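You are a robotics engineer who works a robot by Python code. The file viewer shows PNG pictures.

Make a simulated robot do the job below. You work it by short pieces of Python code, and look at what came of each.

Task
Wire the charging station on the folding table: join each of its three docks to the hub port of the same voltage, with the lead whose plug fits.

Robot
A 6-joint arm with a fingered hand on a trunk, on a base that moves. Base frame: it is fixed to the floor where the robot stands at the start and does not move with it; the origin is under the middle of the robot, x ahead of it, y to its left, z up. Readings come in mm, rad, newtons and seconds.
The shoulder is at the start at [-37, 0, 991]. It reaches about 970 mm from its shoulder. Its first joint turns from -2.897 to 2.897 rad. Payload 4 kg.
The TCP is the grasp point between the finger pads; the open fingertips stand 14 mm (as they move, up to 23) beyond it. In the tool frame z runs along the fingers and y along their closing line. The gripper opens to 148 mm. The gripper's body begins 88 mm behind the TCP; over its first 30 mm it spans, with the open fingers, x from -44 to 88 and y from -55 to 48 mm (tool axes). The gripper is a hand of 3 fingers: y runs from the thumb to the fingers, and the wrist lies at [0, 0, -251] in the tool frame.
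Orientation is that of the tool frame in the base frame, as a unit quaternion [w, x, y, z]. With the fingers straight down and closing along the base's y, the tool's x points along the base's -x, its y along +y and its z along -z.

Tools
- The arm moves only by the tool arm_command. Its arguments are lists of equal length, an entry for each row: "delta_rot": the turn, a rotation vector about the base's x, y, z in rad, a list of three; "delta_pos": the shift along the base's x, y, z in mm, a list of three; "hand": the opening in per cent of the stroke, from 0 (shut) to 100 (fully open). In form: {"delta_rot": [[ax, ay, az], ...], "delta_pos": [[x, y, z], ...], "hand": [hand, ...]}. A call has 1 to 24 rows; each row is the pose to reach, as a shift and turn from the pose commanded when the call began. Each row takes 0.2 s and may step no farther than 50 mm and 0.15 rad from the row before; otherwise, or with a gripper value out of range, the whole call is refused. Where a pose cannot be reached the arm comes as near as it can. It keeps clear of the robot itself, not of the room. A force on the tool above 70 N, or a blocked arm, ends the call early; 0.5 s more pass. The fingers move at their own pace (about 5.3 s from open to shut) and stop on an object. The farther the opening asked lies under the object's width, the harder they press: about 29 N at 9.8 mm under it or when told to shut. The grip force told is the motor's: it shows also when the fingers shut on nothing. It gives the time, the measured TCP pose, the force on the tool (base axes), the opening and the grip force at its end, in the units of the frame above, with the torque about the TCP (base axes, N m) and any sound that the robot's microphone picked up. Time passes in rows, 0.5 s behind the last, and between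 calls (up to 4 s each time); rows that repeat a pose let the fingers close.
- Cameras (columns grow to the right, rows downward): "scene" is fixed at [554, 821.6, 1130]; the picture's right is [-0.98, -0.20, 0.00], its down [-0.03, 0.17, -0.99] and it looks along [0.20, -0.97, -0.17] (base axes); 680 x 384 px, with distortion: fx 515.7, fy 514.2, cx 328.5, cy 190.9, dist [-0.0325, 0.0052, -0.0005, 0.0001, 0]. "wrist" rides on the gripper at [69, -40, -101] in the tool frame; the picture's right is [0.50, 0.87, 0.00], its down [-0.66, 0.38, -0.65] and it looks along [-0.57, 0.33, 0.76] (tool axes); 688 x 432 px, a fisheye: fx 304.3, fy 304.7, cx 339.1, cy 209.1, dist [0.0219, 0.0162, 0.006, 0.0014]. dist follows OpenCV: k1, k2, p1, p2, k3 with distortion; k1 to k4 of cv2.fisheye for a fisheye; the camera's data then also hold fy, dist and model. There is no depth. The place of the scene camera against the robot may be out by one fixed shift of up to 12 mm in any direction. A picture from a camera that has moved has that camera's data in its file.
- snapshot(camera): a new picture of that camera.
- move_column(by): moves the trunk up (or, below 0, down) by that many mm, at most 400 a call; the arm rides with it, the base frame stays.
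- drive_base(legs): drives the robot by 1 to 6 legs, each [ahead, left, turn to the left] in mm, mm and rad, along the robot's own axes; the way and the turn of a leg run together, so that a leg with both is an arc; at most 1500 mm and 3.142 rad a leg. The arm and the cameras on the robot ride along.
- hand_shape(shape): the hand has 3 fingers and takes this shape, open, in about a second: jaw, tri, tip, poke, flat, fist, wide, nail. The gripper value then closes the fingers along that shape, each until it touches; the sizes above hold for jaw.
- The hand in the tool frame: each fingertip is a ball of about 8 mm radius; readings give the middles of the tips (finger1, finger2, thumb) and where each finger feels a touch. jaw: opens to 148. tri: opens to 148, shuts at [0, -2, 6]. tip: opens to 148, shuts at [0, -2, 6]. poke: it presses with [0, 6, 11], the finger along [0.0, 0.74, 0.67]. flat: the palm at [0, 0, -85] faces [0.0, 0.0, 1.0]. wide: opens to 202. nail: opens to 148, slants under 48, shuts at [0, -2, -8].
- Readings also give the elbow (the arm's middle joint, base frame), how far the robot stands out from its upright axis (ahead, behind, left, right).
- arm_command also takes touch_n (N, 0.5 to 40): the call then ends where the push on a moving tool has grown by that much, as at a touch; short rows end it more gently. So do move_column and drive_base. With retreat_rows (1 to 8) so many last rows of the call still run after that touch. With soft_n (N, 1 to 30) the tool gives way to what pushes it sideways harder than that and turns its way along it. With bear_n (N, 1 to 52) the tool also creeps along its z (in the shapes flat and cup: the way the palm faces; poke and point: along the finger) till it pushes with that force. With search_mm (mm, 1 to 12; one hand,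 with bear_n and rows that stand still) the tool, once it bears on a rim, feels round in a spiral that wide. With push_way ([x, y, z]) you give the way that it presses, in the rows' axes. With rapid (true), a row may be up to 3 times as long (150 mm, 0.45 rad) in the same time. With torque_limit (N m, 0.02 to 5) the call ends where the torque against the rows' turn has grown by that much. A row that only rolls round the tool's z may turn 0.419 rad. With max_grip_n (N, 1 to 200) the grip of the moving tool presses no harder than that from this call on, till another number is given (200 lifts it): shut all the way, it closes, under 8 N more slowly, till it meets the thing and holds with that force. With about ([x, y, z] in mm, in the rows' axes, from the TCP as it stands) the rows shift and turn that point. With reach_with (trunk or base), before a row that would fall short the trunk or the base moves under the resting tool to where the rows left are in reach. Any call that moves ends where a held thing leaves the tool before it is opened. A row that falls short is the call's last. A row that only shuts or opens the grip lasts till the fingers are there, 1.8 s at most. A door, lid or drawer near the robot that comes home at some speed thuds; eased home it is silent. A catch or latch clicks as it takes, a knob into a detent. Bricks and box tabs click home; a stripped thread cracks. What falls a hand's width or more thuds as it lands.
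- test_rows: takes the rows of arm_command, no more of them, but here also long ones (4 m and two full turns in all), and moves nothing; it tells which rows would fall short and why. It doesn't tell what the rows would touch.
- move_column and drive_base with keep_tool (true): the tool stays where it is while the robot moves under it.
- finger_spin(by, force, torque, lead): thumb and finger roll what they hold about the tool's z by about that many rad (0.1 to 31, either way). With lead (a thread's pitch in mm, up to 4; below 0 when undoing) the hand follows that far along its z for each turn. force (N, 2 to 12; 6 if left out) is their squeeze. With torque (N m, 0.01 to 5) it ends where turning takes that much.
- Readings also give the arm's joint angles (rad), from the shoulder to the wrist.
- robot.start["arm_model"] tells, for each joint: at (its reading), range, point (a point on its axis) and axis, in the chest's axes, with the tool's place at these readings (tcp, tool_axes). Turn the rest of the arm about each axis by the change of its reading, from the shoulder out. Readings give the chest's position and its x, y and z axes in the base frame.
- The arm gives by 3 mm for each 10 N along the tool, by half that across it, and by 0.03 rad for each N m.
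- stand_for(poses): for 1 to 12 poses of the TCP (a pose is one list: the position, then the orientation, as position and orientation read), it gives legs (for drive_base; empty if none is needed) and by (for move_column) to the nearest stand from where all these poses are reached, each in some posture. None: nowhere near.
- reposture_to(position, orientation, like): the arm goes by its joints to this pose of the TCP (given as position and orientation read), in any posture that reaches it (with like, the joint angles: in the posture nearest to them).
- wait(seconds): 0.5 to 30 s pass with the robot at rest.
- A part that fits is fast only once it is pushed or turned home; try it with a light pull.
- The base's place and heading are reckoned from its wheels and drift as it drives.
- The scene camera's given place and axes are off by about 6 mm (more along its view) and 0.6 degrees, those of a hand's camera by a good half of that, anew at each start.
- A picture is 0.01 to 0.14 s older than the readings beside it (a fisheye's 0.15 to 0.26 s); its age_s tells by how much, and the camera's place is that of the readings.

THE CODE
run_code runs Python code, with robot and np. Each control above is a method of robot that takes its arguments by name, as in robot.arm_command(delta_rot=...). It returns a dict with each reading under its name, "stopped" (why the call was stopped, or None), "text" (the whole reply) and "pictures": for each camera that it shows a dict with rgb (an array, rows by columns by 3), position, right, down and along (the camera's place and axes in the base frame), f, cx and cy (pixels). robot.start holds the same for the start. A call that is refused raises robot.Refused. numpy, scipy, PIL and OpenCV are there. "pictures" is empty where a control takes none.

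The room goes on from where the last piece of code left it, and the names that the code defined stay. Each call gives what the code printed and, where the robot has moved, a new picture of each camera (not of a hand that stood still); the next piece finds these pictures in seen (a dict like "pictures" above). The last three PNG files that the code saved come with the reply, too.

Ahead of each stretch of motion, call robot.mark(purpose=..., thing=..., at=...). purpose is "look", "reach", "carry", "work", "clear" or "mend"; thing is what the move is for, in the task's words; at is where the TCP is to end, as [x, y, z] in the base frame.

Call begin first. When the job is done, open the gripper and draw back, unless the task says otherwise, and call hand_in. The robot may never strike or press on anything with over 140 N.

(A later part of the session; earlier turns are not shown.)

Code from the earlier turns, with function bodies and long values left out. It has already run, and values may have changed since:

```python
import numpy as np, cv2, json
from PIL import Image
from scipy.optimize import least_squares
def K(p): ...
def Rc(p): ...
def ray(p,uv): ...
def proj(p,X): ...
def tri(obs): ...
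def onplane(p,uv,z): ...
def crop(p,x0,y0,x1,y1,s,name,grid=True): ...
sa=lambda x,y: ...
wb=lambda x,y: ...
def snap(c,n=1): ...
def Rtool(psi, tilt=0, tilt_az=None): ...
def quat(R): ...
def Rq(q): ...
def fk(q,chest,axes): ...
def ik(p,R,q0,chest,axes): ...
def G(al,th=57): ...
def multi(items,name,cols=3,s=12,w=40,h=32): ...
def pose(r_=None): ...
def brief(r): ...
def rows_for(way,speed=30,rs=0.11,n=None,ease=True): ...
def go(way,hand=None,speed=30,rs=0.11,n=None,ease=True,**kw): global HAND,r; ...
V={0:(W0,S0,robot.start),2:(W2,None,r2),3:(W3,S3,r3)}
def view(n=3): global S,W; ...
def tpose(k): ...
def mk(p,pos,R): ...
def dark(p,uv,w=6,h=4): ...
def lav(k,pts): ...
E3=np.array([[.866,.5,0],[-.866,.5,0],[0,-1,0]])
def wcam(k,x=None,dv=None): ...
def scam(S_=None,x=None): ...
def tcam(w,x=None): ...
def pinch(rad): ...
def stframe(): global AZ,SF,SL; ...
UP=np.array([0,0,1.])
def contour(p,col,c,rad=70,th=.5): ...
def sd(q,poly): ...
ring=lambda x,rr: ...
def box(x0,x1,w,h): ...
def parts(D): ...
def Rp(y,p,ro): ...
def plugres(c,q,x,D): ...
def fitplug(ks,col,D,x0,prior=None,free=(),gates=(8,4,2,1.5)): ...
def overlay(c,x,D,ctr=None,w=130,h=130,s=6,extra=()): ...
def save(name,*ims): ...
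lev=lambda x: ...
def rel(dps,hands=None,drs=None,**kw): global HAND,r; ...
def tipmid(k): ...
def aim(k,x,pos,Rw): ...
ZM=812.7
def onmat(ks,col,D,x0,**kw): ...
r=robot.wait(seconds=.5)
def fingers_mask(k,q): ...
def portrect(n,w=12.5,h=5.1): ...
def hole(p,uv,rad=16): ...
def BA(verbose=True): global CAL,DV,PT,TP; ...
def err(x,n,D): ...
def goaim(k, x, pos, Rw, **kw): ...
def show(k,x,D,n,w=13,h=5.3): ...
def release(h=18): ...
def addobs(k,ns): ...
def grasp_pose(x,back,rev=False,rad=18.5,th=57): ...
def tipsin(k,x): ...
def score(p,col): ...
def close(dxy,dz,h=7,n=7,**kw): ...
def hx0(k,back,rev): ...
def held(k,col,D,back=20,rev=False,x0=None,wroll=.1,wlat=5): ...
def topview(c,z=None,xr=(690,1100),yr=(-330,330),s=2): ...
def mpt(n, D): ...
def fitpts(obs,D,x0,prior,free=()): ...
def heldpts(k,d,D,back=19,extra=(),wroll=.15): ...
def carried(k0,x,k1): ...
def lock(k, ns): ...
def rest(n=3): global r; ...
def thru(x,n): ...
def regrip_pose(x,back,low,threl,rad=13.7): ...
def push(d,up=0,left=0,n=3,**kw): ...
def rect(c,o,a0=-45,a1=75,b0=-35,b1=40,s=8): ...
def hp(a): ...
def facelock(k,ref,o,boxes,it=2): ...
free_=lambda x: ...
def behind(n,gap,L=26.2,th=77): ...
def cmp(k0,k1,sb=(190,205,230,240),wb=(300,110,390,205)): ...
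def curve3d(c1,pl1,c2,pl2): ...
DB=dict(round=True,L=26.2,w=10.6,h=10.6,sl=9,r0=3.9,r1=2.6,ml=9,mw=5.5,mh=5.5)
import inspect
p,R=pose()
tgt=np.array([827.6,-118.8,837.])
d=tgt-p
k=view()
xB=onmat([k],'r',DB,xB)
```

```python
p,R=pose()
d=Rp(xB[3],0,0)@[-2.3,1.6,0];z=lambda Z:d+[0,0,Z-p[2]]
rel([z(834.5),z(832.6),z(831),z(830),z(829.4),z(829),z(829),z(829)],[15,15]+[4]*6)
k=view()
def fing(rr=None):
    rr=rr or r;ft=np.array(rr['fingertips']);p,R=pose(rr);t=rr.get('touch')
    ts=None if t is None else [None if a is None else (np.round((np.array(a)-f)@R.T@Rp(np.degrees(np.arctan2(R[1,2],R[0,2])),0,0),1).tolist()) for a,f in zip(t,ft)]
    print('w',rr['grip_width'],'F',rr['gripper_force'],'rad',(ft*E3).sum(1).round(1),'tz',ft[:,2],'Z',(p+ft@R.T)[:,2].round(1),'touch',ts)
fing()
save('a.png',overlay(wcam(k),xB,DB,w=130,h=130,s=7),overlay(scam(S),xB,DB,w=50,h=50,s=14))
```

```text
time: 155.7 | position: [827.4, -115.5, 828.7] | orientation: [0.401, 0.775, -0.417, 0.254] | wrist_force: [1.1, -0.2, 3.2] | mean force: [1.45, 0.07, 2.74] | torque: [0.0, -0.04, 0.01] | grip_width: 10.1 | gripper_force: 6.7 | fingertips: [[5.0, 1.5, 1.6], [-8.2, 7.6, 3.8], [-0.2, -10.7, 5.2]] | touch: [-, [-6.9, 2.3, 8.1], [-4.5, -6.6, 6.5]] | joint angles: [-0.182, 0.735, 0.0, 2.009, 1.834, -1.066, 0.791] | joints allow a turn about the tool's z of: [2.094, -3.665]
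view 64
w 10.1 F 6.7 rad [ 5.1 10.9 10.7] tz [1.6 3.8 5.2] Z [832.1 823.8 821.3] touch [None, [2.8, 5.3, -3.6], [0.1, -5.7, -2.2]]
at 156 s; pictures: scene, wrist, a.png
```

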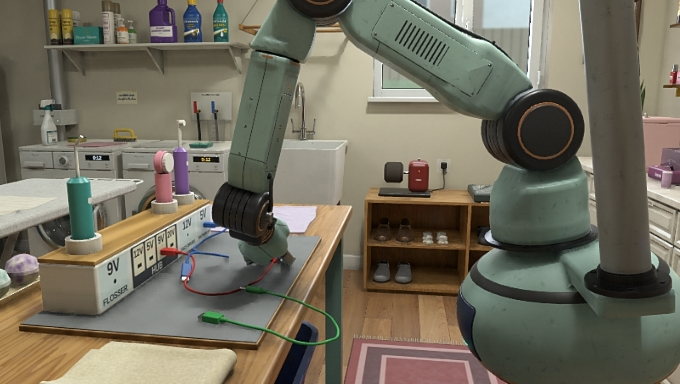

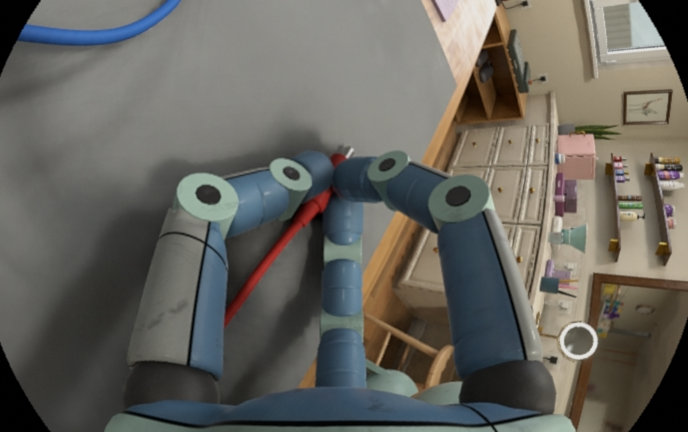

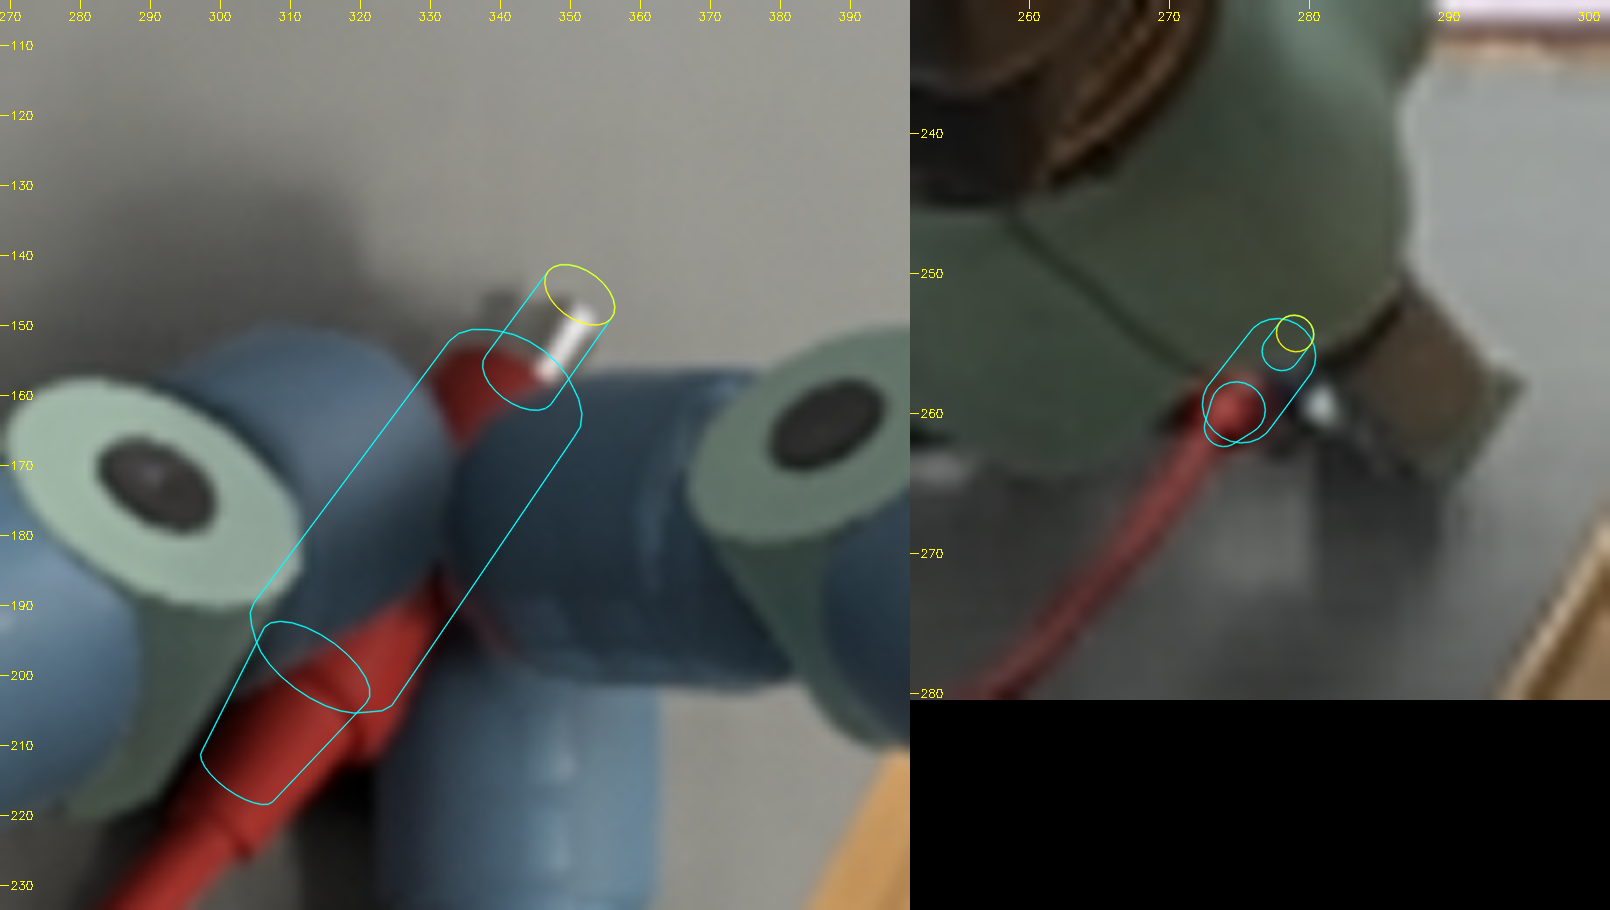

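```python
rel([[0,0,0],[0,0,-.3],[0,0,-.6],[0,0,-.6],[0,0,-.6]],[11.5]*5)
fing()
k=view()
save('a.png',overlay(wcam(k),xB,DB,w=130,h=130,s=7),overlay(scam(S),xB,DB,w=50,h=50,s=14))
```

```text
time: 157.6 | position: [828.5, -117.8, 828.3] | orientation: [0.402, 0.775, -0.417, 0.254] | wrist_force: [-0.5, 0.4, 3.9] | mean force: [-0.7, 0.19, 3.99] | torque: [0.0, -0.05, 0.02] | grip_width: 17.1 | gripper_force: 0.0 | fingertips: [[8.5, 3.7, 2.2], [-10.0, 8.0, 3.7], [0.0, -13.3, 4.4]] | touch: [-, -, [-4.4, -13.1, 13.0]] | joint angles: [-0.178, 0.737, 0.0, 2.009, 1.833, -1.065, 0.791] | joints allow a turn about the tool's z of: [2.094, -3.665]
w 17.1 F 0.0 rad [ 9.2 12.7 13.3] tz [2.2 3.7 4.4] Z [834.8 822.3 820.4] touch [None, None, [5.1, -2.3, -7.8]]
view 65
at 158 s; pictures: scene, wrist, a.png
```

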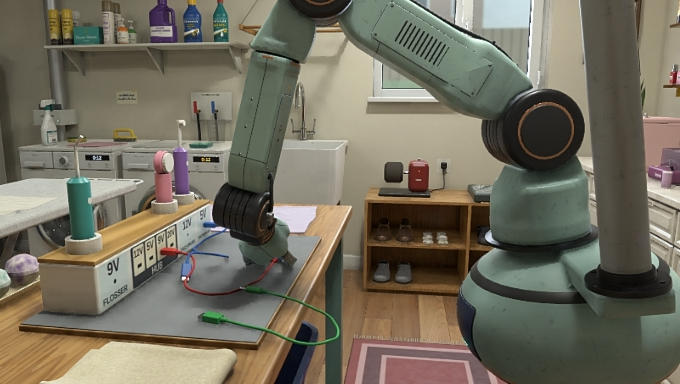

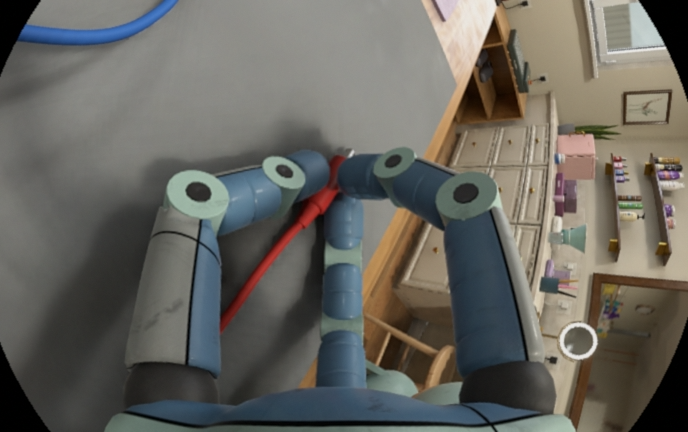

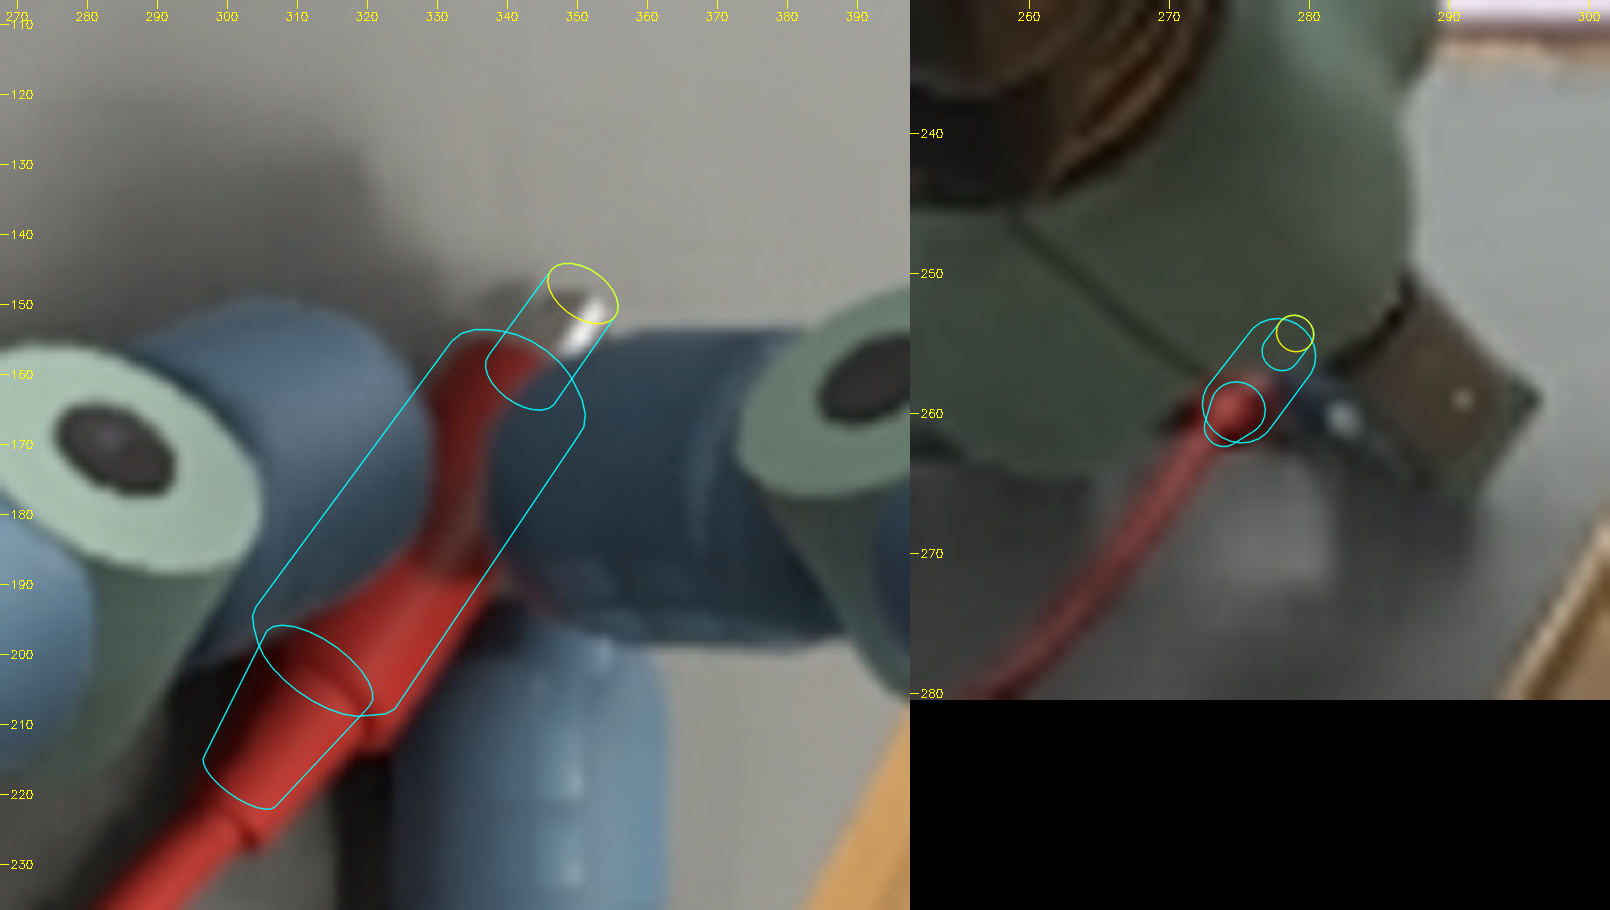

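```python
ax=Rp(xB[3],0,0)[:,0];dr=ax*np.radians(2.5)
rel([[0,0,-.3]]+[[0,0,-.4]]*6,[11.5]+[4]*6,[dr*.8]+[dr]*6,max_grip_n=4.5)
fing()
k=view()
save('a.png',overlay(wcam(k),xB,DB,w=130,h=130,s=7),overlay(scam(S),xB,DB,w=50,h=50,s=14))
```

```text
time: 159.1 | position: [828.0, -116.7, 828.4] | orientation: [0.389, 0.77, -0.428, 0.27] | wrist_force: [0.0, 1.4, 2.5] | mean force: [0.69, 1.01, 2.95] | torque: [0.02, -0.05, -0.01] | grip_width: 8.8 | gripper_force: 4.5 | fingertips: [[5.3, 2.9, 2.3], [-8.3, 8.1, 5.2], [-0.6, -10.9, 4.8]] | touch: [-, [-6.9, 3.1, 6.3], [-3.9, -6.9, 7.2]] | joint angles: [-0.182, 0.728, 0.0, 2.032, 1.798, -1.051, 0.86] | joints allow a turn about the tool's z of: [2.094, -3.84]
w 8.8 F 4.5 rad [ 6.  11.2 10.9] tz [2.3 5.2 4.8] Z [832.2 822.3 821.3] touch [None, [0.4, 5.1, -1.4], [1.3, -5.0, -2.3]]
view 66
at 159 s; pictures: scene, wrist, a.png
```

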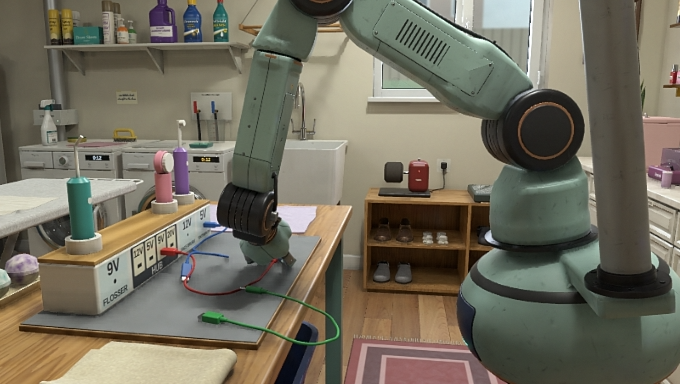

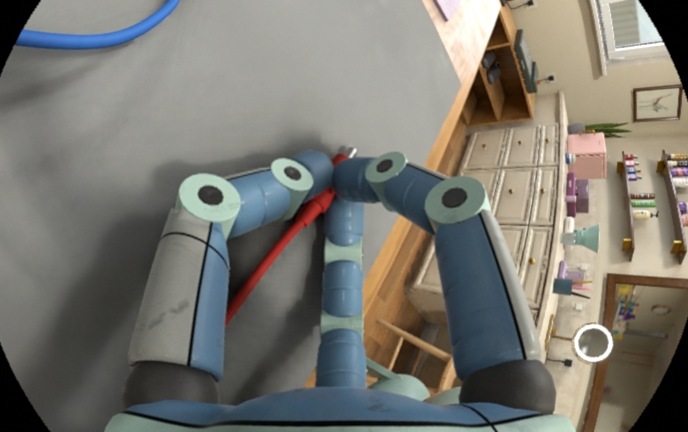

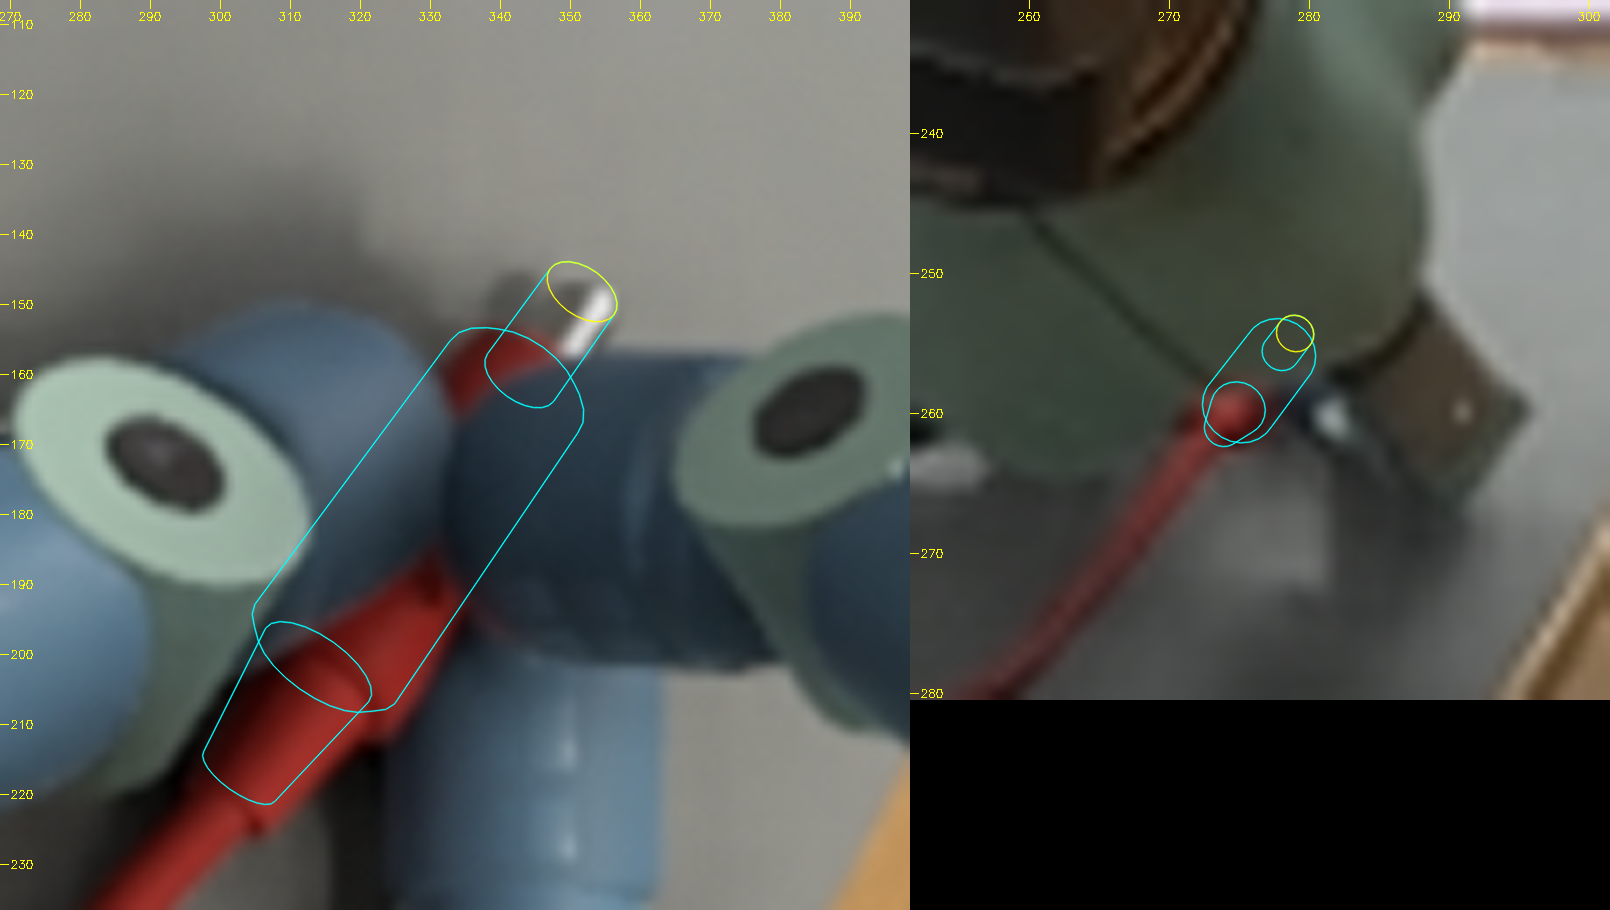

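```python
robot.mark(purpose='carry',thing='red lead, barrel plug to the 9V dock',at=(PT['d9']-SF*30+UP*11).tolist())
rel([[0,0,2],[0,0,5],[0,0,10],[0,1,16],[0,2,20],[0,2,20]])
fing()
k=view()
xh=held(k,'r',DB,back=19)
save('a.png',overlay(wcam(k),xh,DB,w=130,h=130,s=7),overlay(scam(S),xh,DB,w=50,h=50,s=14))
```

```text
time: 160.5 | position: [828.2, -115.3, 848.1] | orientation: [0.389, 0.77, -0.428, 0.27] | wrist_force: [0.4, -0.3, 0.3] | torque: [0.0, -0.03, 0.03] | grip_width: 8.8 | gripper_force: 0.0 | fingertips: [[7.1, 3.7, 3.8], [-7.7, 5.0, 3.9], [-0.2, -10.4, 5.1]] | joint angles: [-0.188, 0.679, 0.0, 2.044, 1.826, -1.063, 0.819] | joints allow a turn about the tool's z of: [2.094, -3.84] | stopped in row 6: the held thing left the tool; the commanded pose is now the measured one
w 8.8 F 0.0 rad [ 8.   9.2 10.4] tz [3.8 3.9 5.1] Z [852.7 842.  841.3] touch None
view 67
fit [ 830.72 -134.75  838.08  -86.39    0.      0.  ] n [0] rms 0.00
tips in plug frame [[-12.5, -0.6, 14.0], [-19.2, -8.6, 3.4], [-18.8, 8.6, 2.6]]
hand yaw -86.4
at 161 s; pictures: scene, wrist, a.png
```

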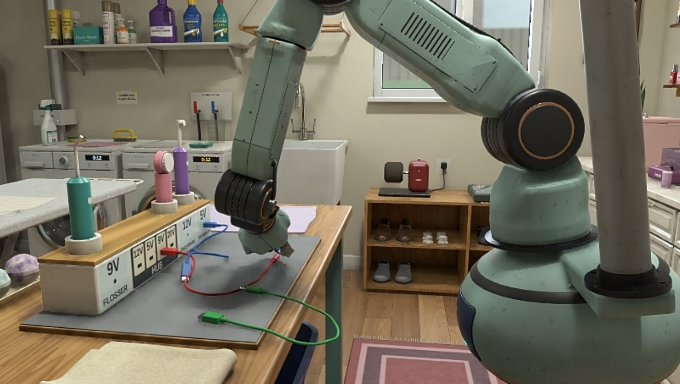

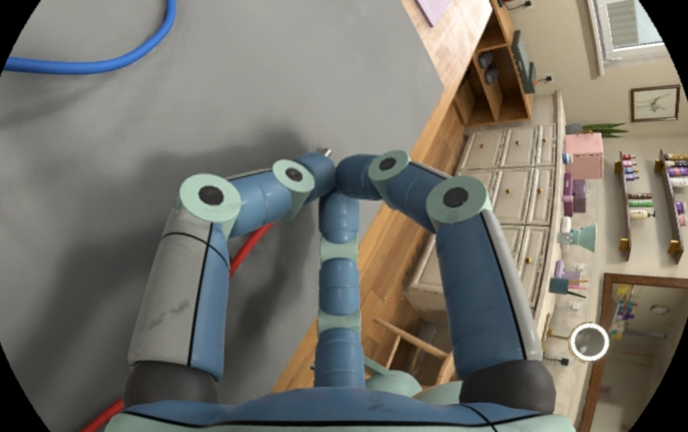

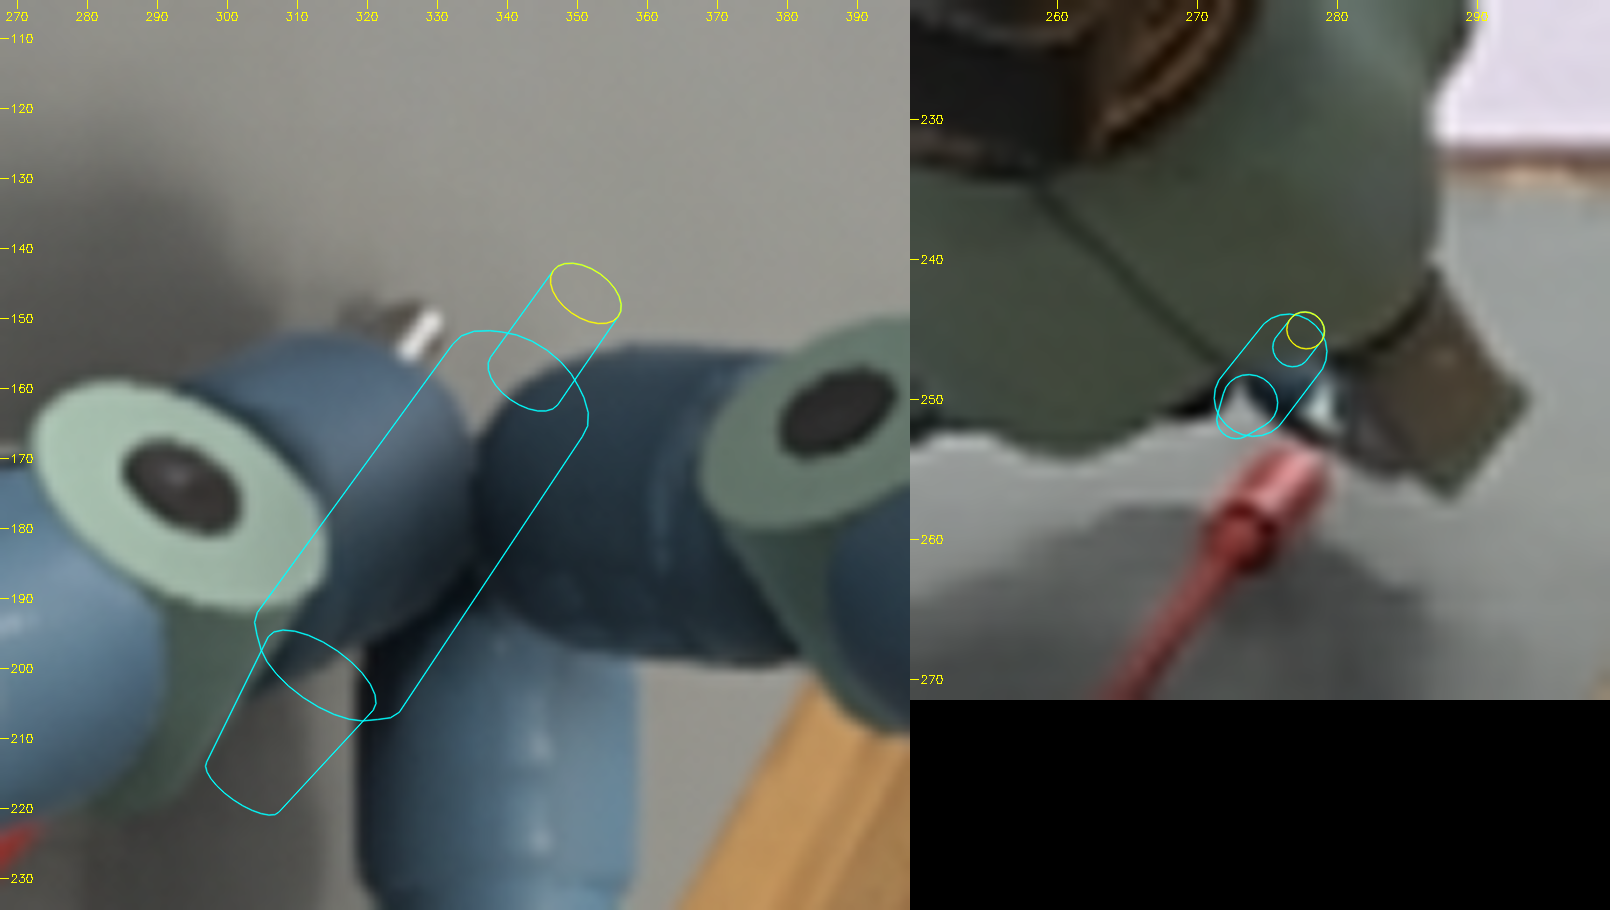

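```python
p,R=pose()
robot.mark(purpose='mend',thing='red lead, barrel plug: take it with the nail pinch',at=[829,-128,872])
go([(np.array([829.,-128,872]),G(-87,42))],hand=30,speed=8,rs=.07)
r=robot.hand_shape(shape='nail');brief(r)
rel([[0,0,0]]*3,[60,30,17])
k=view();fing()
Image.fromarray(cv2.resize(W['rgb'],None,fx=2,fy=2,interpolation=cv2.INTER_CUBIC)).save('a.png')
```

```text
time: 161.9 | position: [831.3, -126.5, 872.6] | orientation: [0.306, 0.821, -0.443, 0.188] | wrist_force: [-0.3, -0.4, -0.2] | torque: [-0.02, 0.03, -0.01] | grip_width: 45.4 | gripper_force: 0.0 | fingertips: [[25.7, 15.7, 6.3], [-26.0, 15.4, 6.2], [-0.1, -29.8, 6.3]] | joint angles: [-0.07, 0.504, 0.0, 2.063, 2.005, -0.845, 0.48] | joints allow a turn about the tool's z of: [2.443, -3.491]
time: 162.8 | position: [831.7, -126.5, 871.3] | orientation: [0.306, 0.821, -0.444, 0.188] | wrist_force: [0.2, -1.0, -0.3] | torque: [0.01, -0.01, 0.01] | grip_width: 139.7 | gripper_force: 0.0 | fingertips: [[69.9, 40.6, 7.0], [-69.9, 40.0, 7.4], [-0.4, -80.9, 5.6]] | joint angles: [-0.068, 0.506, 0.0, 2.061, 2.004, -0.845, 0.48]
time: 167.6 | position: [831.7, -126.5, 871.2] | orientation: [0.306, 0.821, -0.444, 0.188] | wrist_force: [0.0, 0.2, -0.3] | mean force: [-0.03, -0.06, -0.08] | torque: [0.01, -0.02, -0.03] | grip_width: 25.0 | gripper_force: 0.1 | fingertips: [[16.7, 10.5, -9.6], [-16.5, 10.1, -7.4], [0.1, -20.7, -9.8]] | joint angles: [-0.068, 0.506, 0.0, 2.061, 2.004, -0.845, 0.48] | joints allow a turn about the tool's z of: [2.443, -3.491]
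view 68
w 25.0 F 0.1 rad [19.7 19.3 20.7] tz [-9.6 -7.4 -9.8] Z [891.5 870.5 871.6] touch None
at 168 s; pictures: scene, wrist, a.png
```

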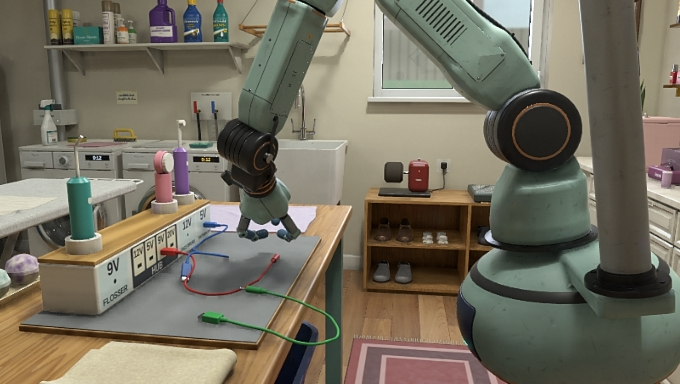

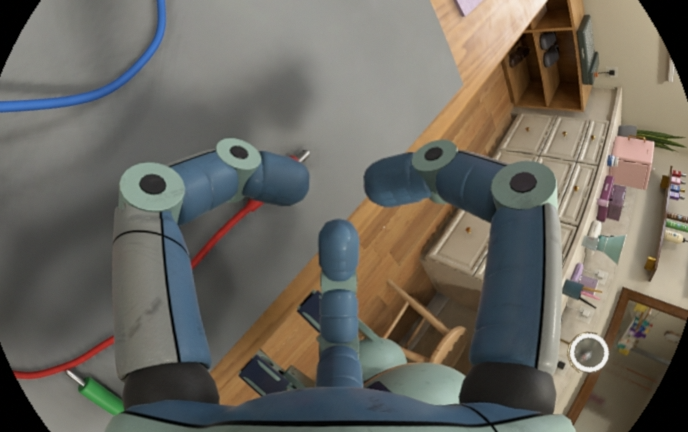

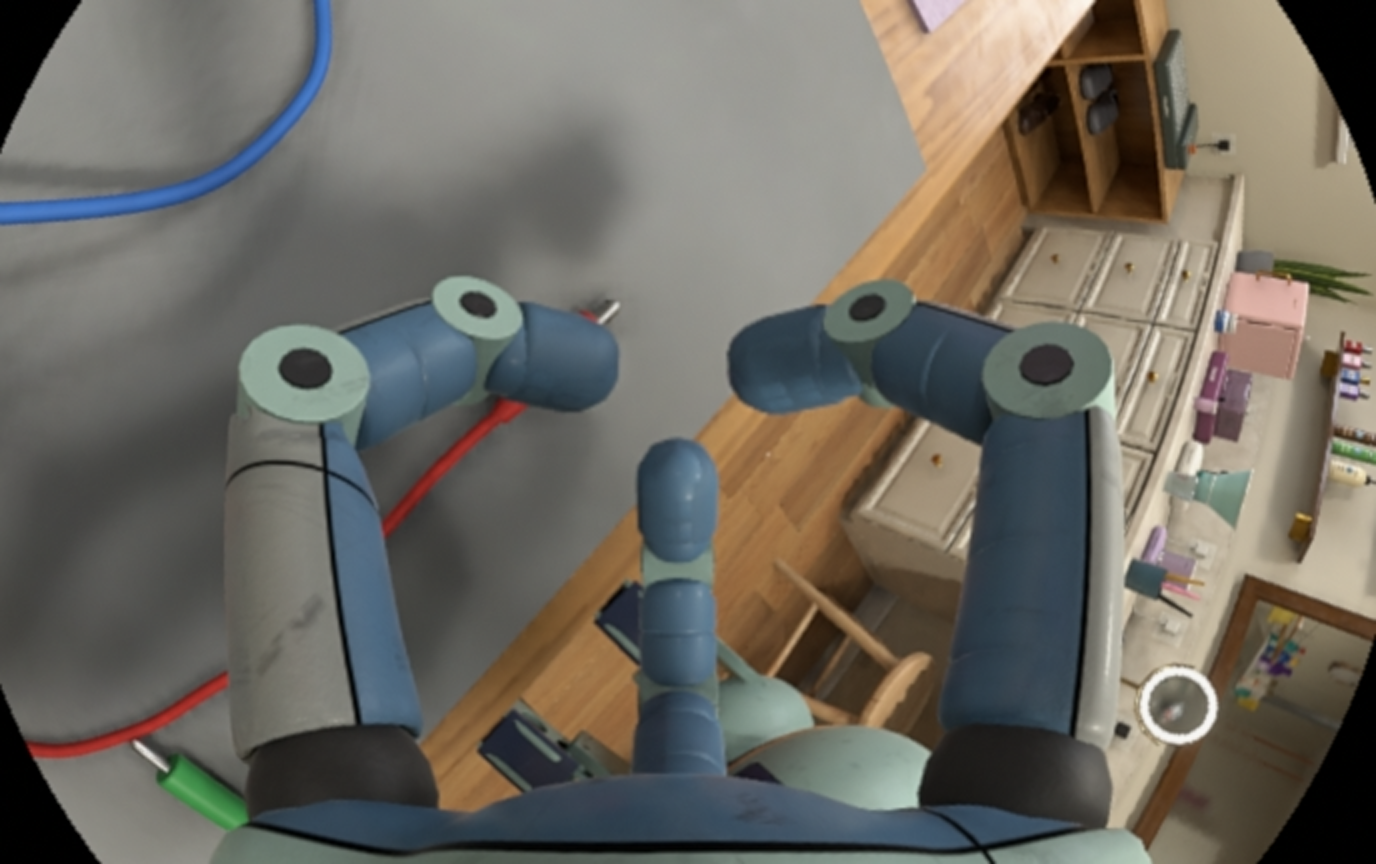

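```python
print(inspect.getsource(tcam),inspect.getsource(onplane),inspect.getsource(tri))
def ray(c,uv):
    f=lambda d:proj(c,c['position']+100*(np.array(c['along'])+d[0]*np.array(c['right'])+d[1]*np.array(c['down'])))-uv
    d=least_squares(f,[0,0]).x;v=np.array(c['along'])+d[0]*np.array(c['right'])+d[1]*np.array(c['down']);return v/np.linalg.norm(v)
def joint(k,i,uv,hw):
    c=tcam(V[k][0]);n=np.cross([0,0,1],E3[i]);s=np.sign(c['position']@n);v=ray(c,np.array(uv));t=(s*hw-c['position']@n)/(v@n);P=c['position']+t*v;return np.array([P@E3[i],P[2]])
for hw in (7.5,8.5,9.5):
    print(hw,'nail',joint(68,0,(433.3,153.7),hw),joint(68,1,(238.3,151.8),hw),joint(68,0,(523,181.8),hw),joint(68,1,(152.5,184),hw))
    print(hw,'jaw',joint(60,0,(413,151.5),hw),joint(60,1,(273,164),hw),joint(60,0,(481,188),hw),joint(60,1,(189.5,189),hw))
crop(S,220,170,320,260,10,'b.png')
crop(W,110,110,580,330,3,'a.png')
```

```text
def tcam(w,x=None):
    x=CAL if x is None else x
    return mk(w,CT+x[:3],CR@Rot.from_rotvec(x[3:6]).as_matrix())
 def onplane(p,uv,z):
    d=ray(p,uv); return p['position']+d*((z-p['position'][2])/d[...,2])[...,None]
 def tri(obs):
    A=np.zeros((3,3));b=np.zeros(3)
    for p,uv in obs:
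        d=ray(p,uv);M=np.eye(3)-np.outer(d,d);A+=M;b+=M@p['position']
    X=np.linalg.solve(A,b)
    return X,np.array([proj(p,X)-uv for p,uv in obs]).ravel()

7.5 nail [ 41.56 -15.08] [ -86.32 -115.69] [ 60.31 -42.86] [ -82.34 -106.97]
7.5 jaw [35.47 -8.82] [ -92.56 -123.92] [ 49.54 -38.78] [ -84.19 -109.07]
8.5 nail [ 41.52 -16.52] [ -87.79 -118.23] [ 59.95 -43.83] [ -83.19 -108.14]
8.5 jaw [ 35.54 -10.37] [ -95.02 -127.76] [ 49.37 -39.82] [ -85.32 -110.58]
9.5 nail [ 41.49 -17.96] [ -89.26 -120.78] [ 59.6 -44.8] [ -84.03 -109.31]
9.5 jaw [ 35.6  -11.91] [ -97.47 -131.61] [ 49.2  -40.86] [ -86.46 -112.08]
at 168 s; pictures: b.png, a.png
```

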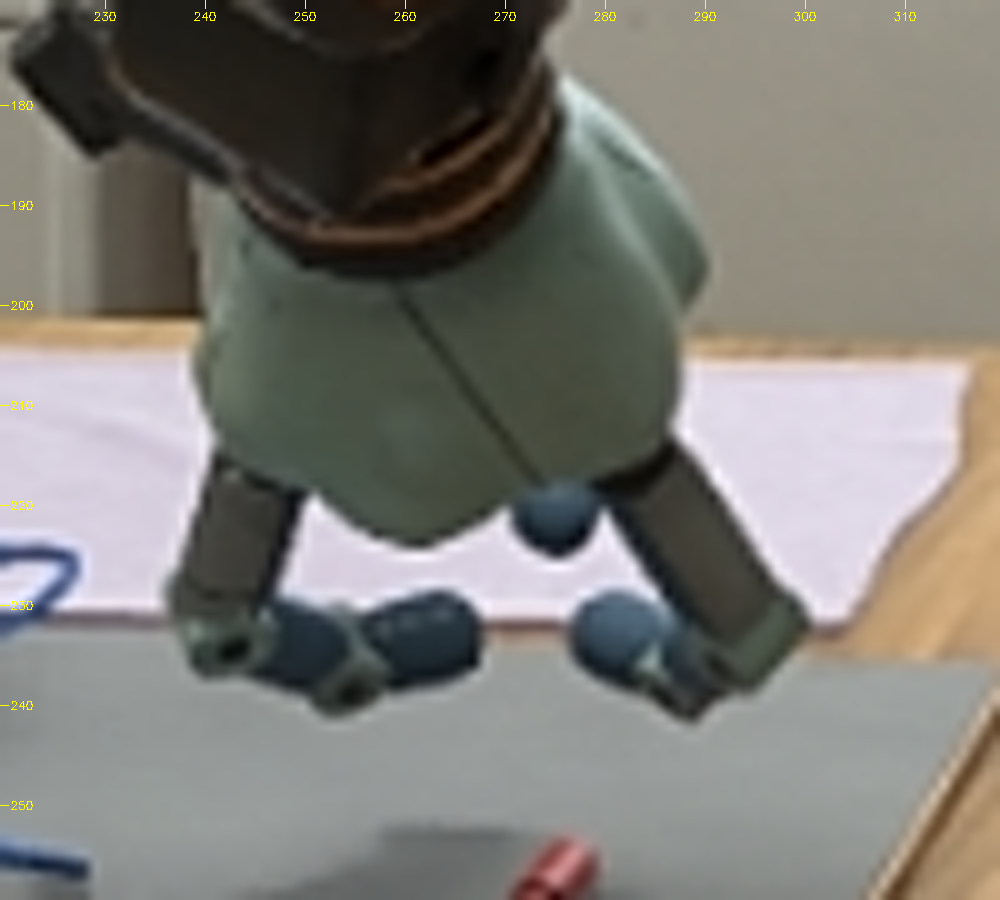

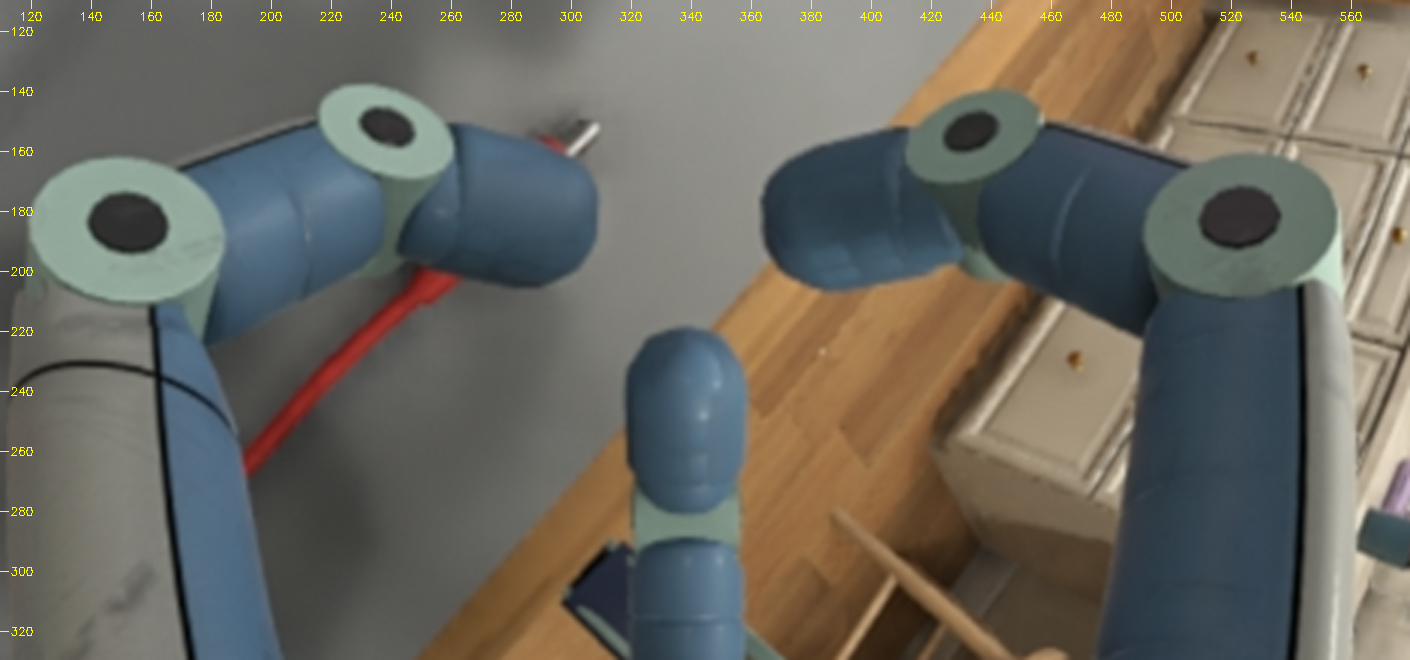

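```python
src=''.join(inspect.findsource(onplane)[0])
i=src.index('def ray');j=src.index('\ndef ',i+5)
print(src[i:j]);exec(src[i:j])
print(joint(68,2,(238.3,151.8),8.5),joint(68,2,(152.5,184),9.5))
k=68
x=onmat([k],'r',DB,xB)
save('a.png',overlay(wcam(k),xB,DB,w=130,h=130,s=7),overlay(scam(S),xB,DB,w=50,h=50,s=14))
cmp(63,68,sb=(255,240,295,275))
```

```text
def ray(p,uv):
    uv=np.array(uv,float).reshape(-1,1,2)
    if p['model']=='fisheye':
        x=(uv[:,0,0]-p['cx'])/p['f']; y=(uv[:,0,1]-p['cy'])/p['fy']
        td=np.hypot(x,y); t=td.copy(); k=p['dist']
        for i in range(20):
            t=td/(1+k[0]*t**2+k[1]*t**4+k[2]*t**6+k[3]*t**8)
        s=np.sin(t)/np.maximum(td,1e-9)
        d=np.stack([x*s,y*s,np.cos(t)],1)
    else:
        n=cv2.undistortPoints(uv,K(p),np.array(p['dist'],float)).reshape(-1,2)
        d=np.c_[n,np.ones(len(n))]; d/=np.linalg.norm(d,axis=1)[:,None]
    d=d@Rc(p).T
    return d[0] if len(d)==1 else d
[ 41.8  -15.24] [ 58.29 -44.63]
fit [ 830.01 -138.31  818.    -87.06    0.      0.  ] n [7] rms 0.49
at 168 s; pictures: a.png, c.png, b.png
```

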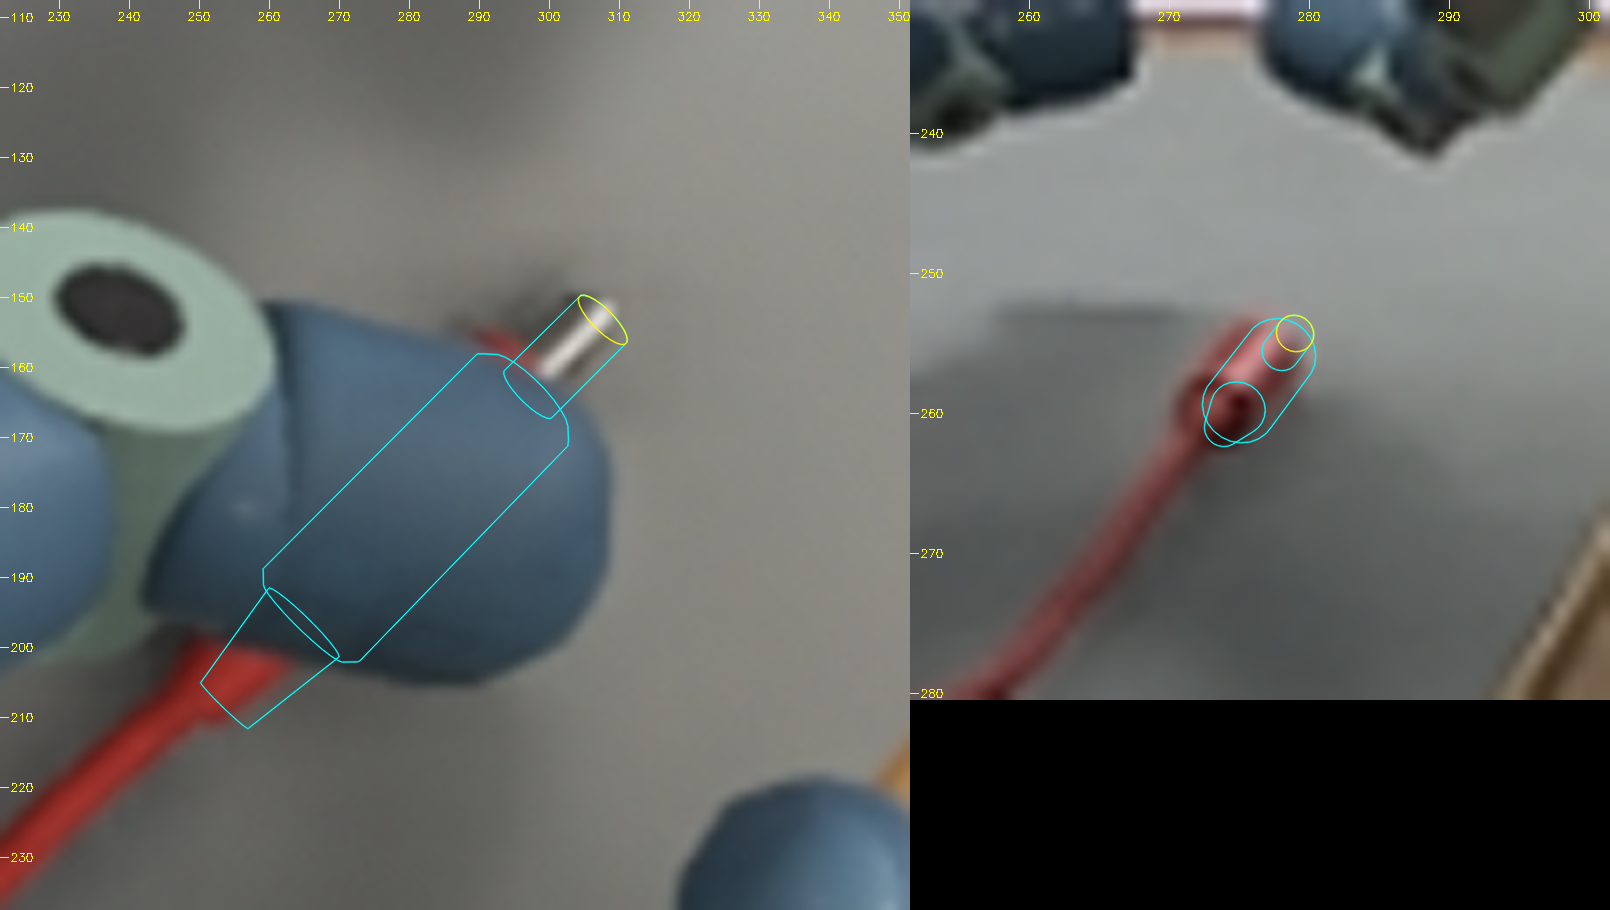

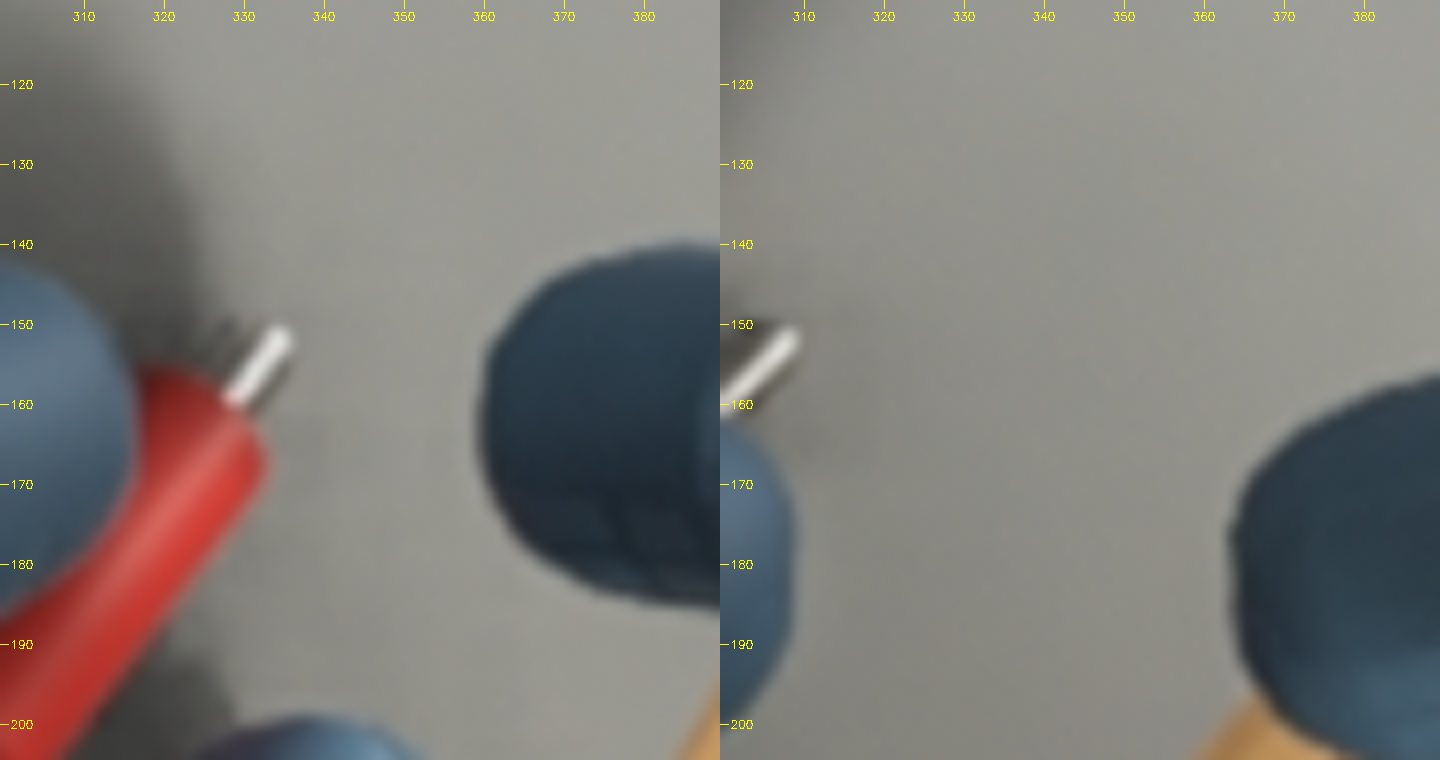

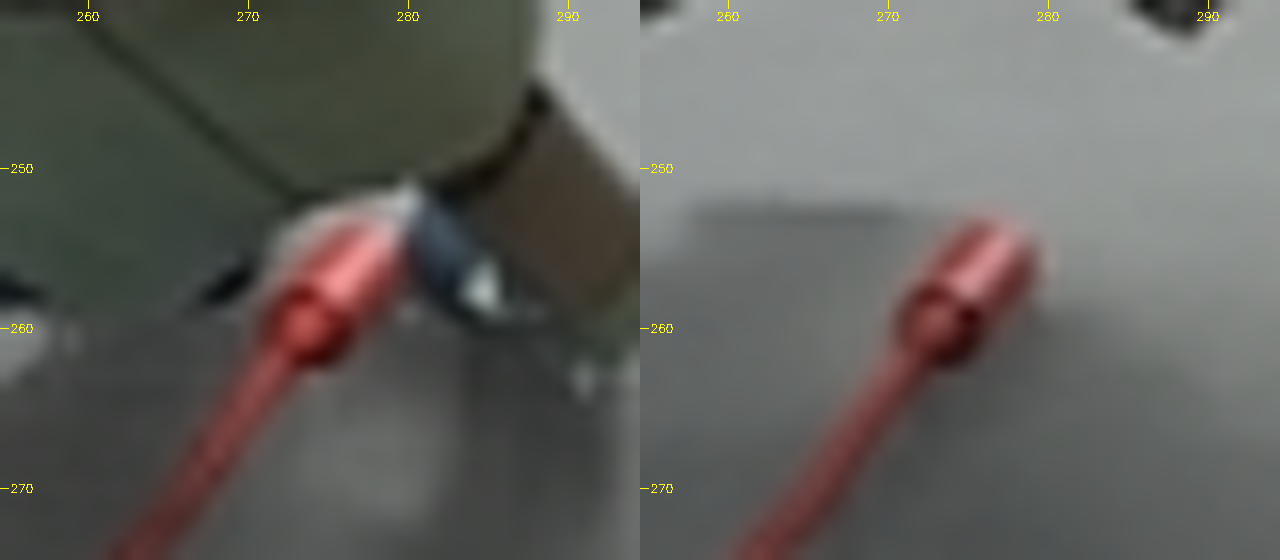

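```python
xB=np.array([830.3,-138,818.1,-87,0,0.])
def npinch(rad): return -E3[0]*rad/2+[0,0,-8.6]
def nail_pose(x,back,th,zt,rad=13):
    Rg=G(x[3],th);t=x[:3]+Rp(x[3],0,0)@[-back,0,0];t[2]=ZM+zt;return t-Rg@npinch(rad),Rg
tgt,Rg=nail_pose(xB,21,40,10.5);print(tgt)
robot.mark(purpose='reach',thing='red lead, barrel plug',at=tgt.tolist())
go([(tgt+UP*9,Rg)],speed=12)
k=rest();fing()
x=onmat([k],'r',DB,xB);tipsin(k,x)
save('a.png',overlay(wcam(k),x,DB,w=130,h=130,s=7),overlay(scam(S),x,DB,w=70,h=50,s=12))
```

```text
[ 829.75 -127.52  820.79]
time: 168.8 | position: [827.6, -127.9, 829.8] | orientation: [0.291, 0.825, -0.451, 0.177] | wrist_force: [1.1, -0.1, 0.1] | torque: [-0.02, 0.0, -0.01] | grip_width: 25.0 | gripper_force: 0.1 | fingertips: [[18.4, 10.6, -7.7], [-18.3, 10.7, -7.2], [0.1, -21.4, -7.5]] | joint angles: [-0.047, 0.586, 0.0, 2.058, 1.958, -0.771, 0.555] | joints allow a turn about the tool's z of: [2.443, -3.491]
time: 169.3 | position: [827.5, -127.9, 830.1] | orientation: [0.291, 0.825, -0.451, 0.177] | wrist_force: [0.0, -0.9, -0.7] | mean force: [0.02, -0.38, 0.04] | torque: [0.01, -0.01, -0.01] | grip_width: 25.0 | gripper_force: 0.0 | fingertips: [[18.4, 10.6, -7.7], [-18.3, 10.7, -7.2], [0.1, -21.4, -7.5]] | joint angles: [-0.047, 0.585, 0.0, 2.059, 1.958, -0.771, 0.555]
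view 69
w 25.0 F 0.0 rad [21.2 21.2 21.4] tz [-7.7 -7.2 -7.5] Z [849.6 828.9 829.1] touch None
fit [ 830.41 -138.05  818.    -88.13    0.01   -0.  ] n [95] rms 0.31
tips in plug frame [[1.0, -2.2, 31.9], [-22.7, -21.0, 11.2], [-23.5, 16.0, 11.3]]
at 169 s; pictures: scene, wrist, a.png
```

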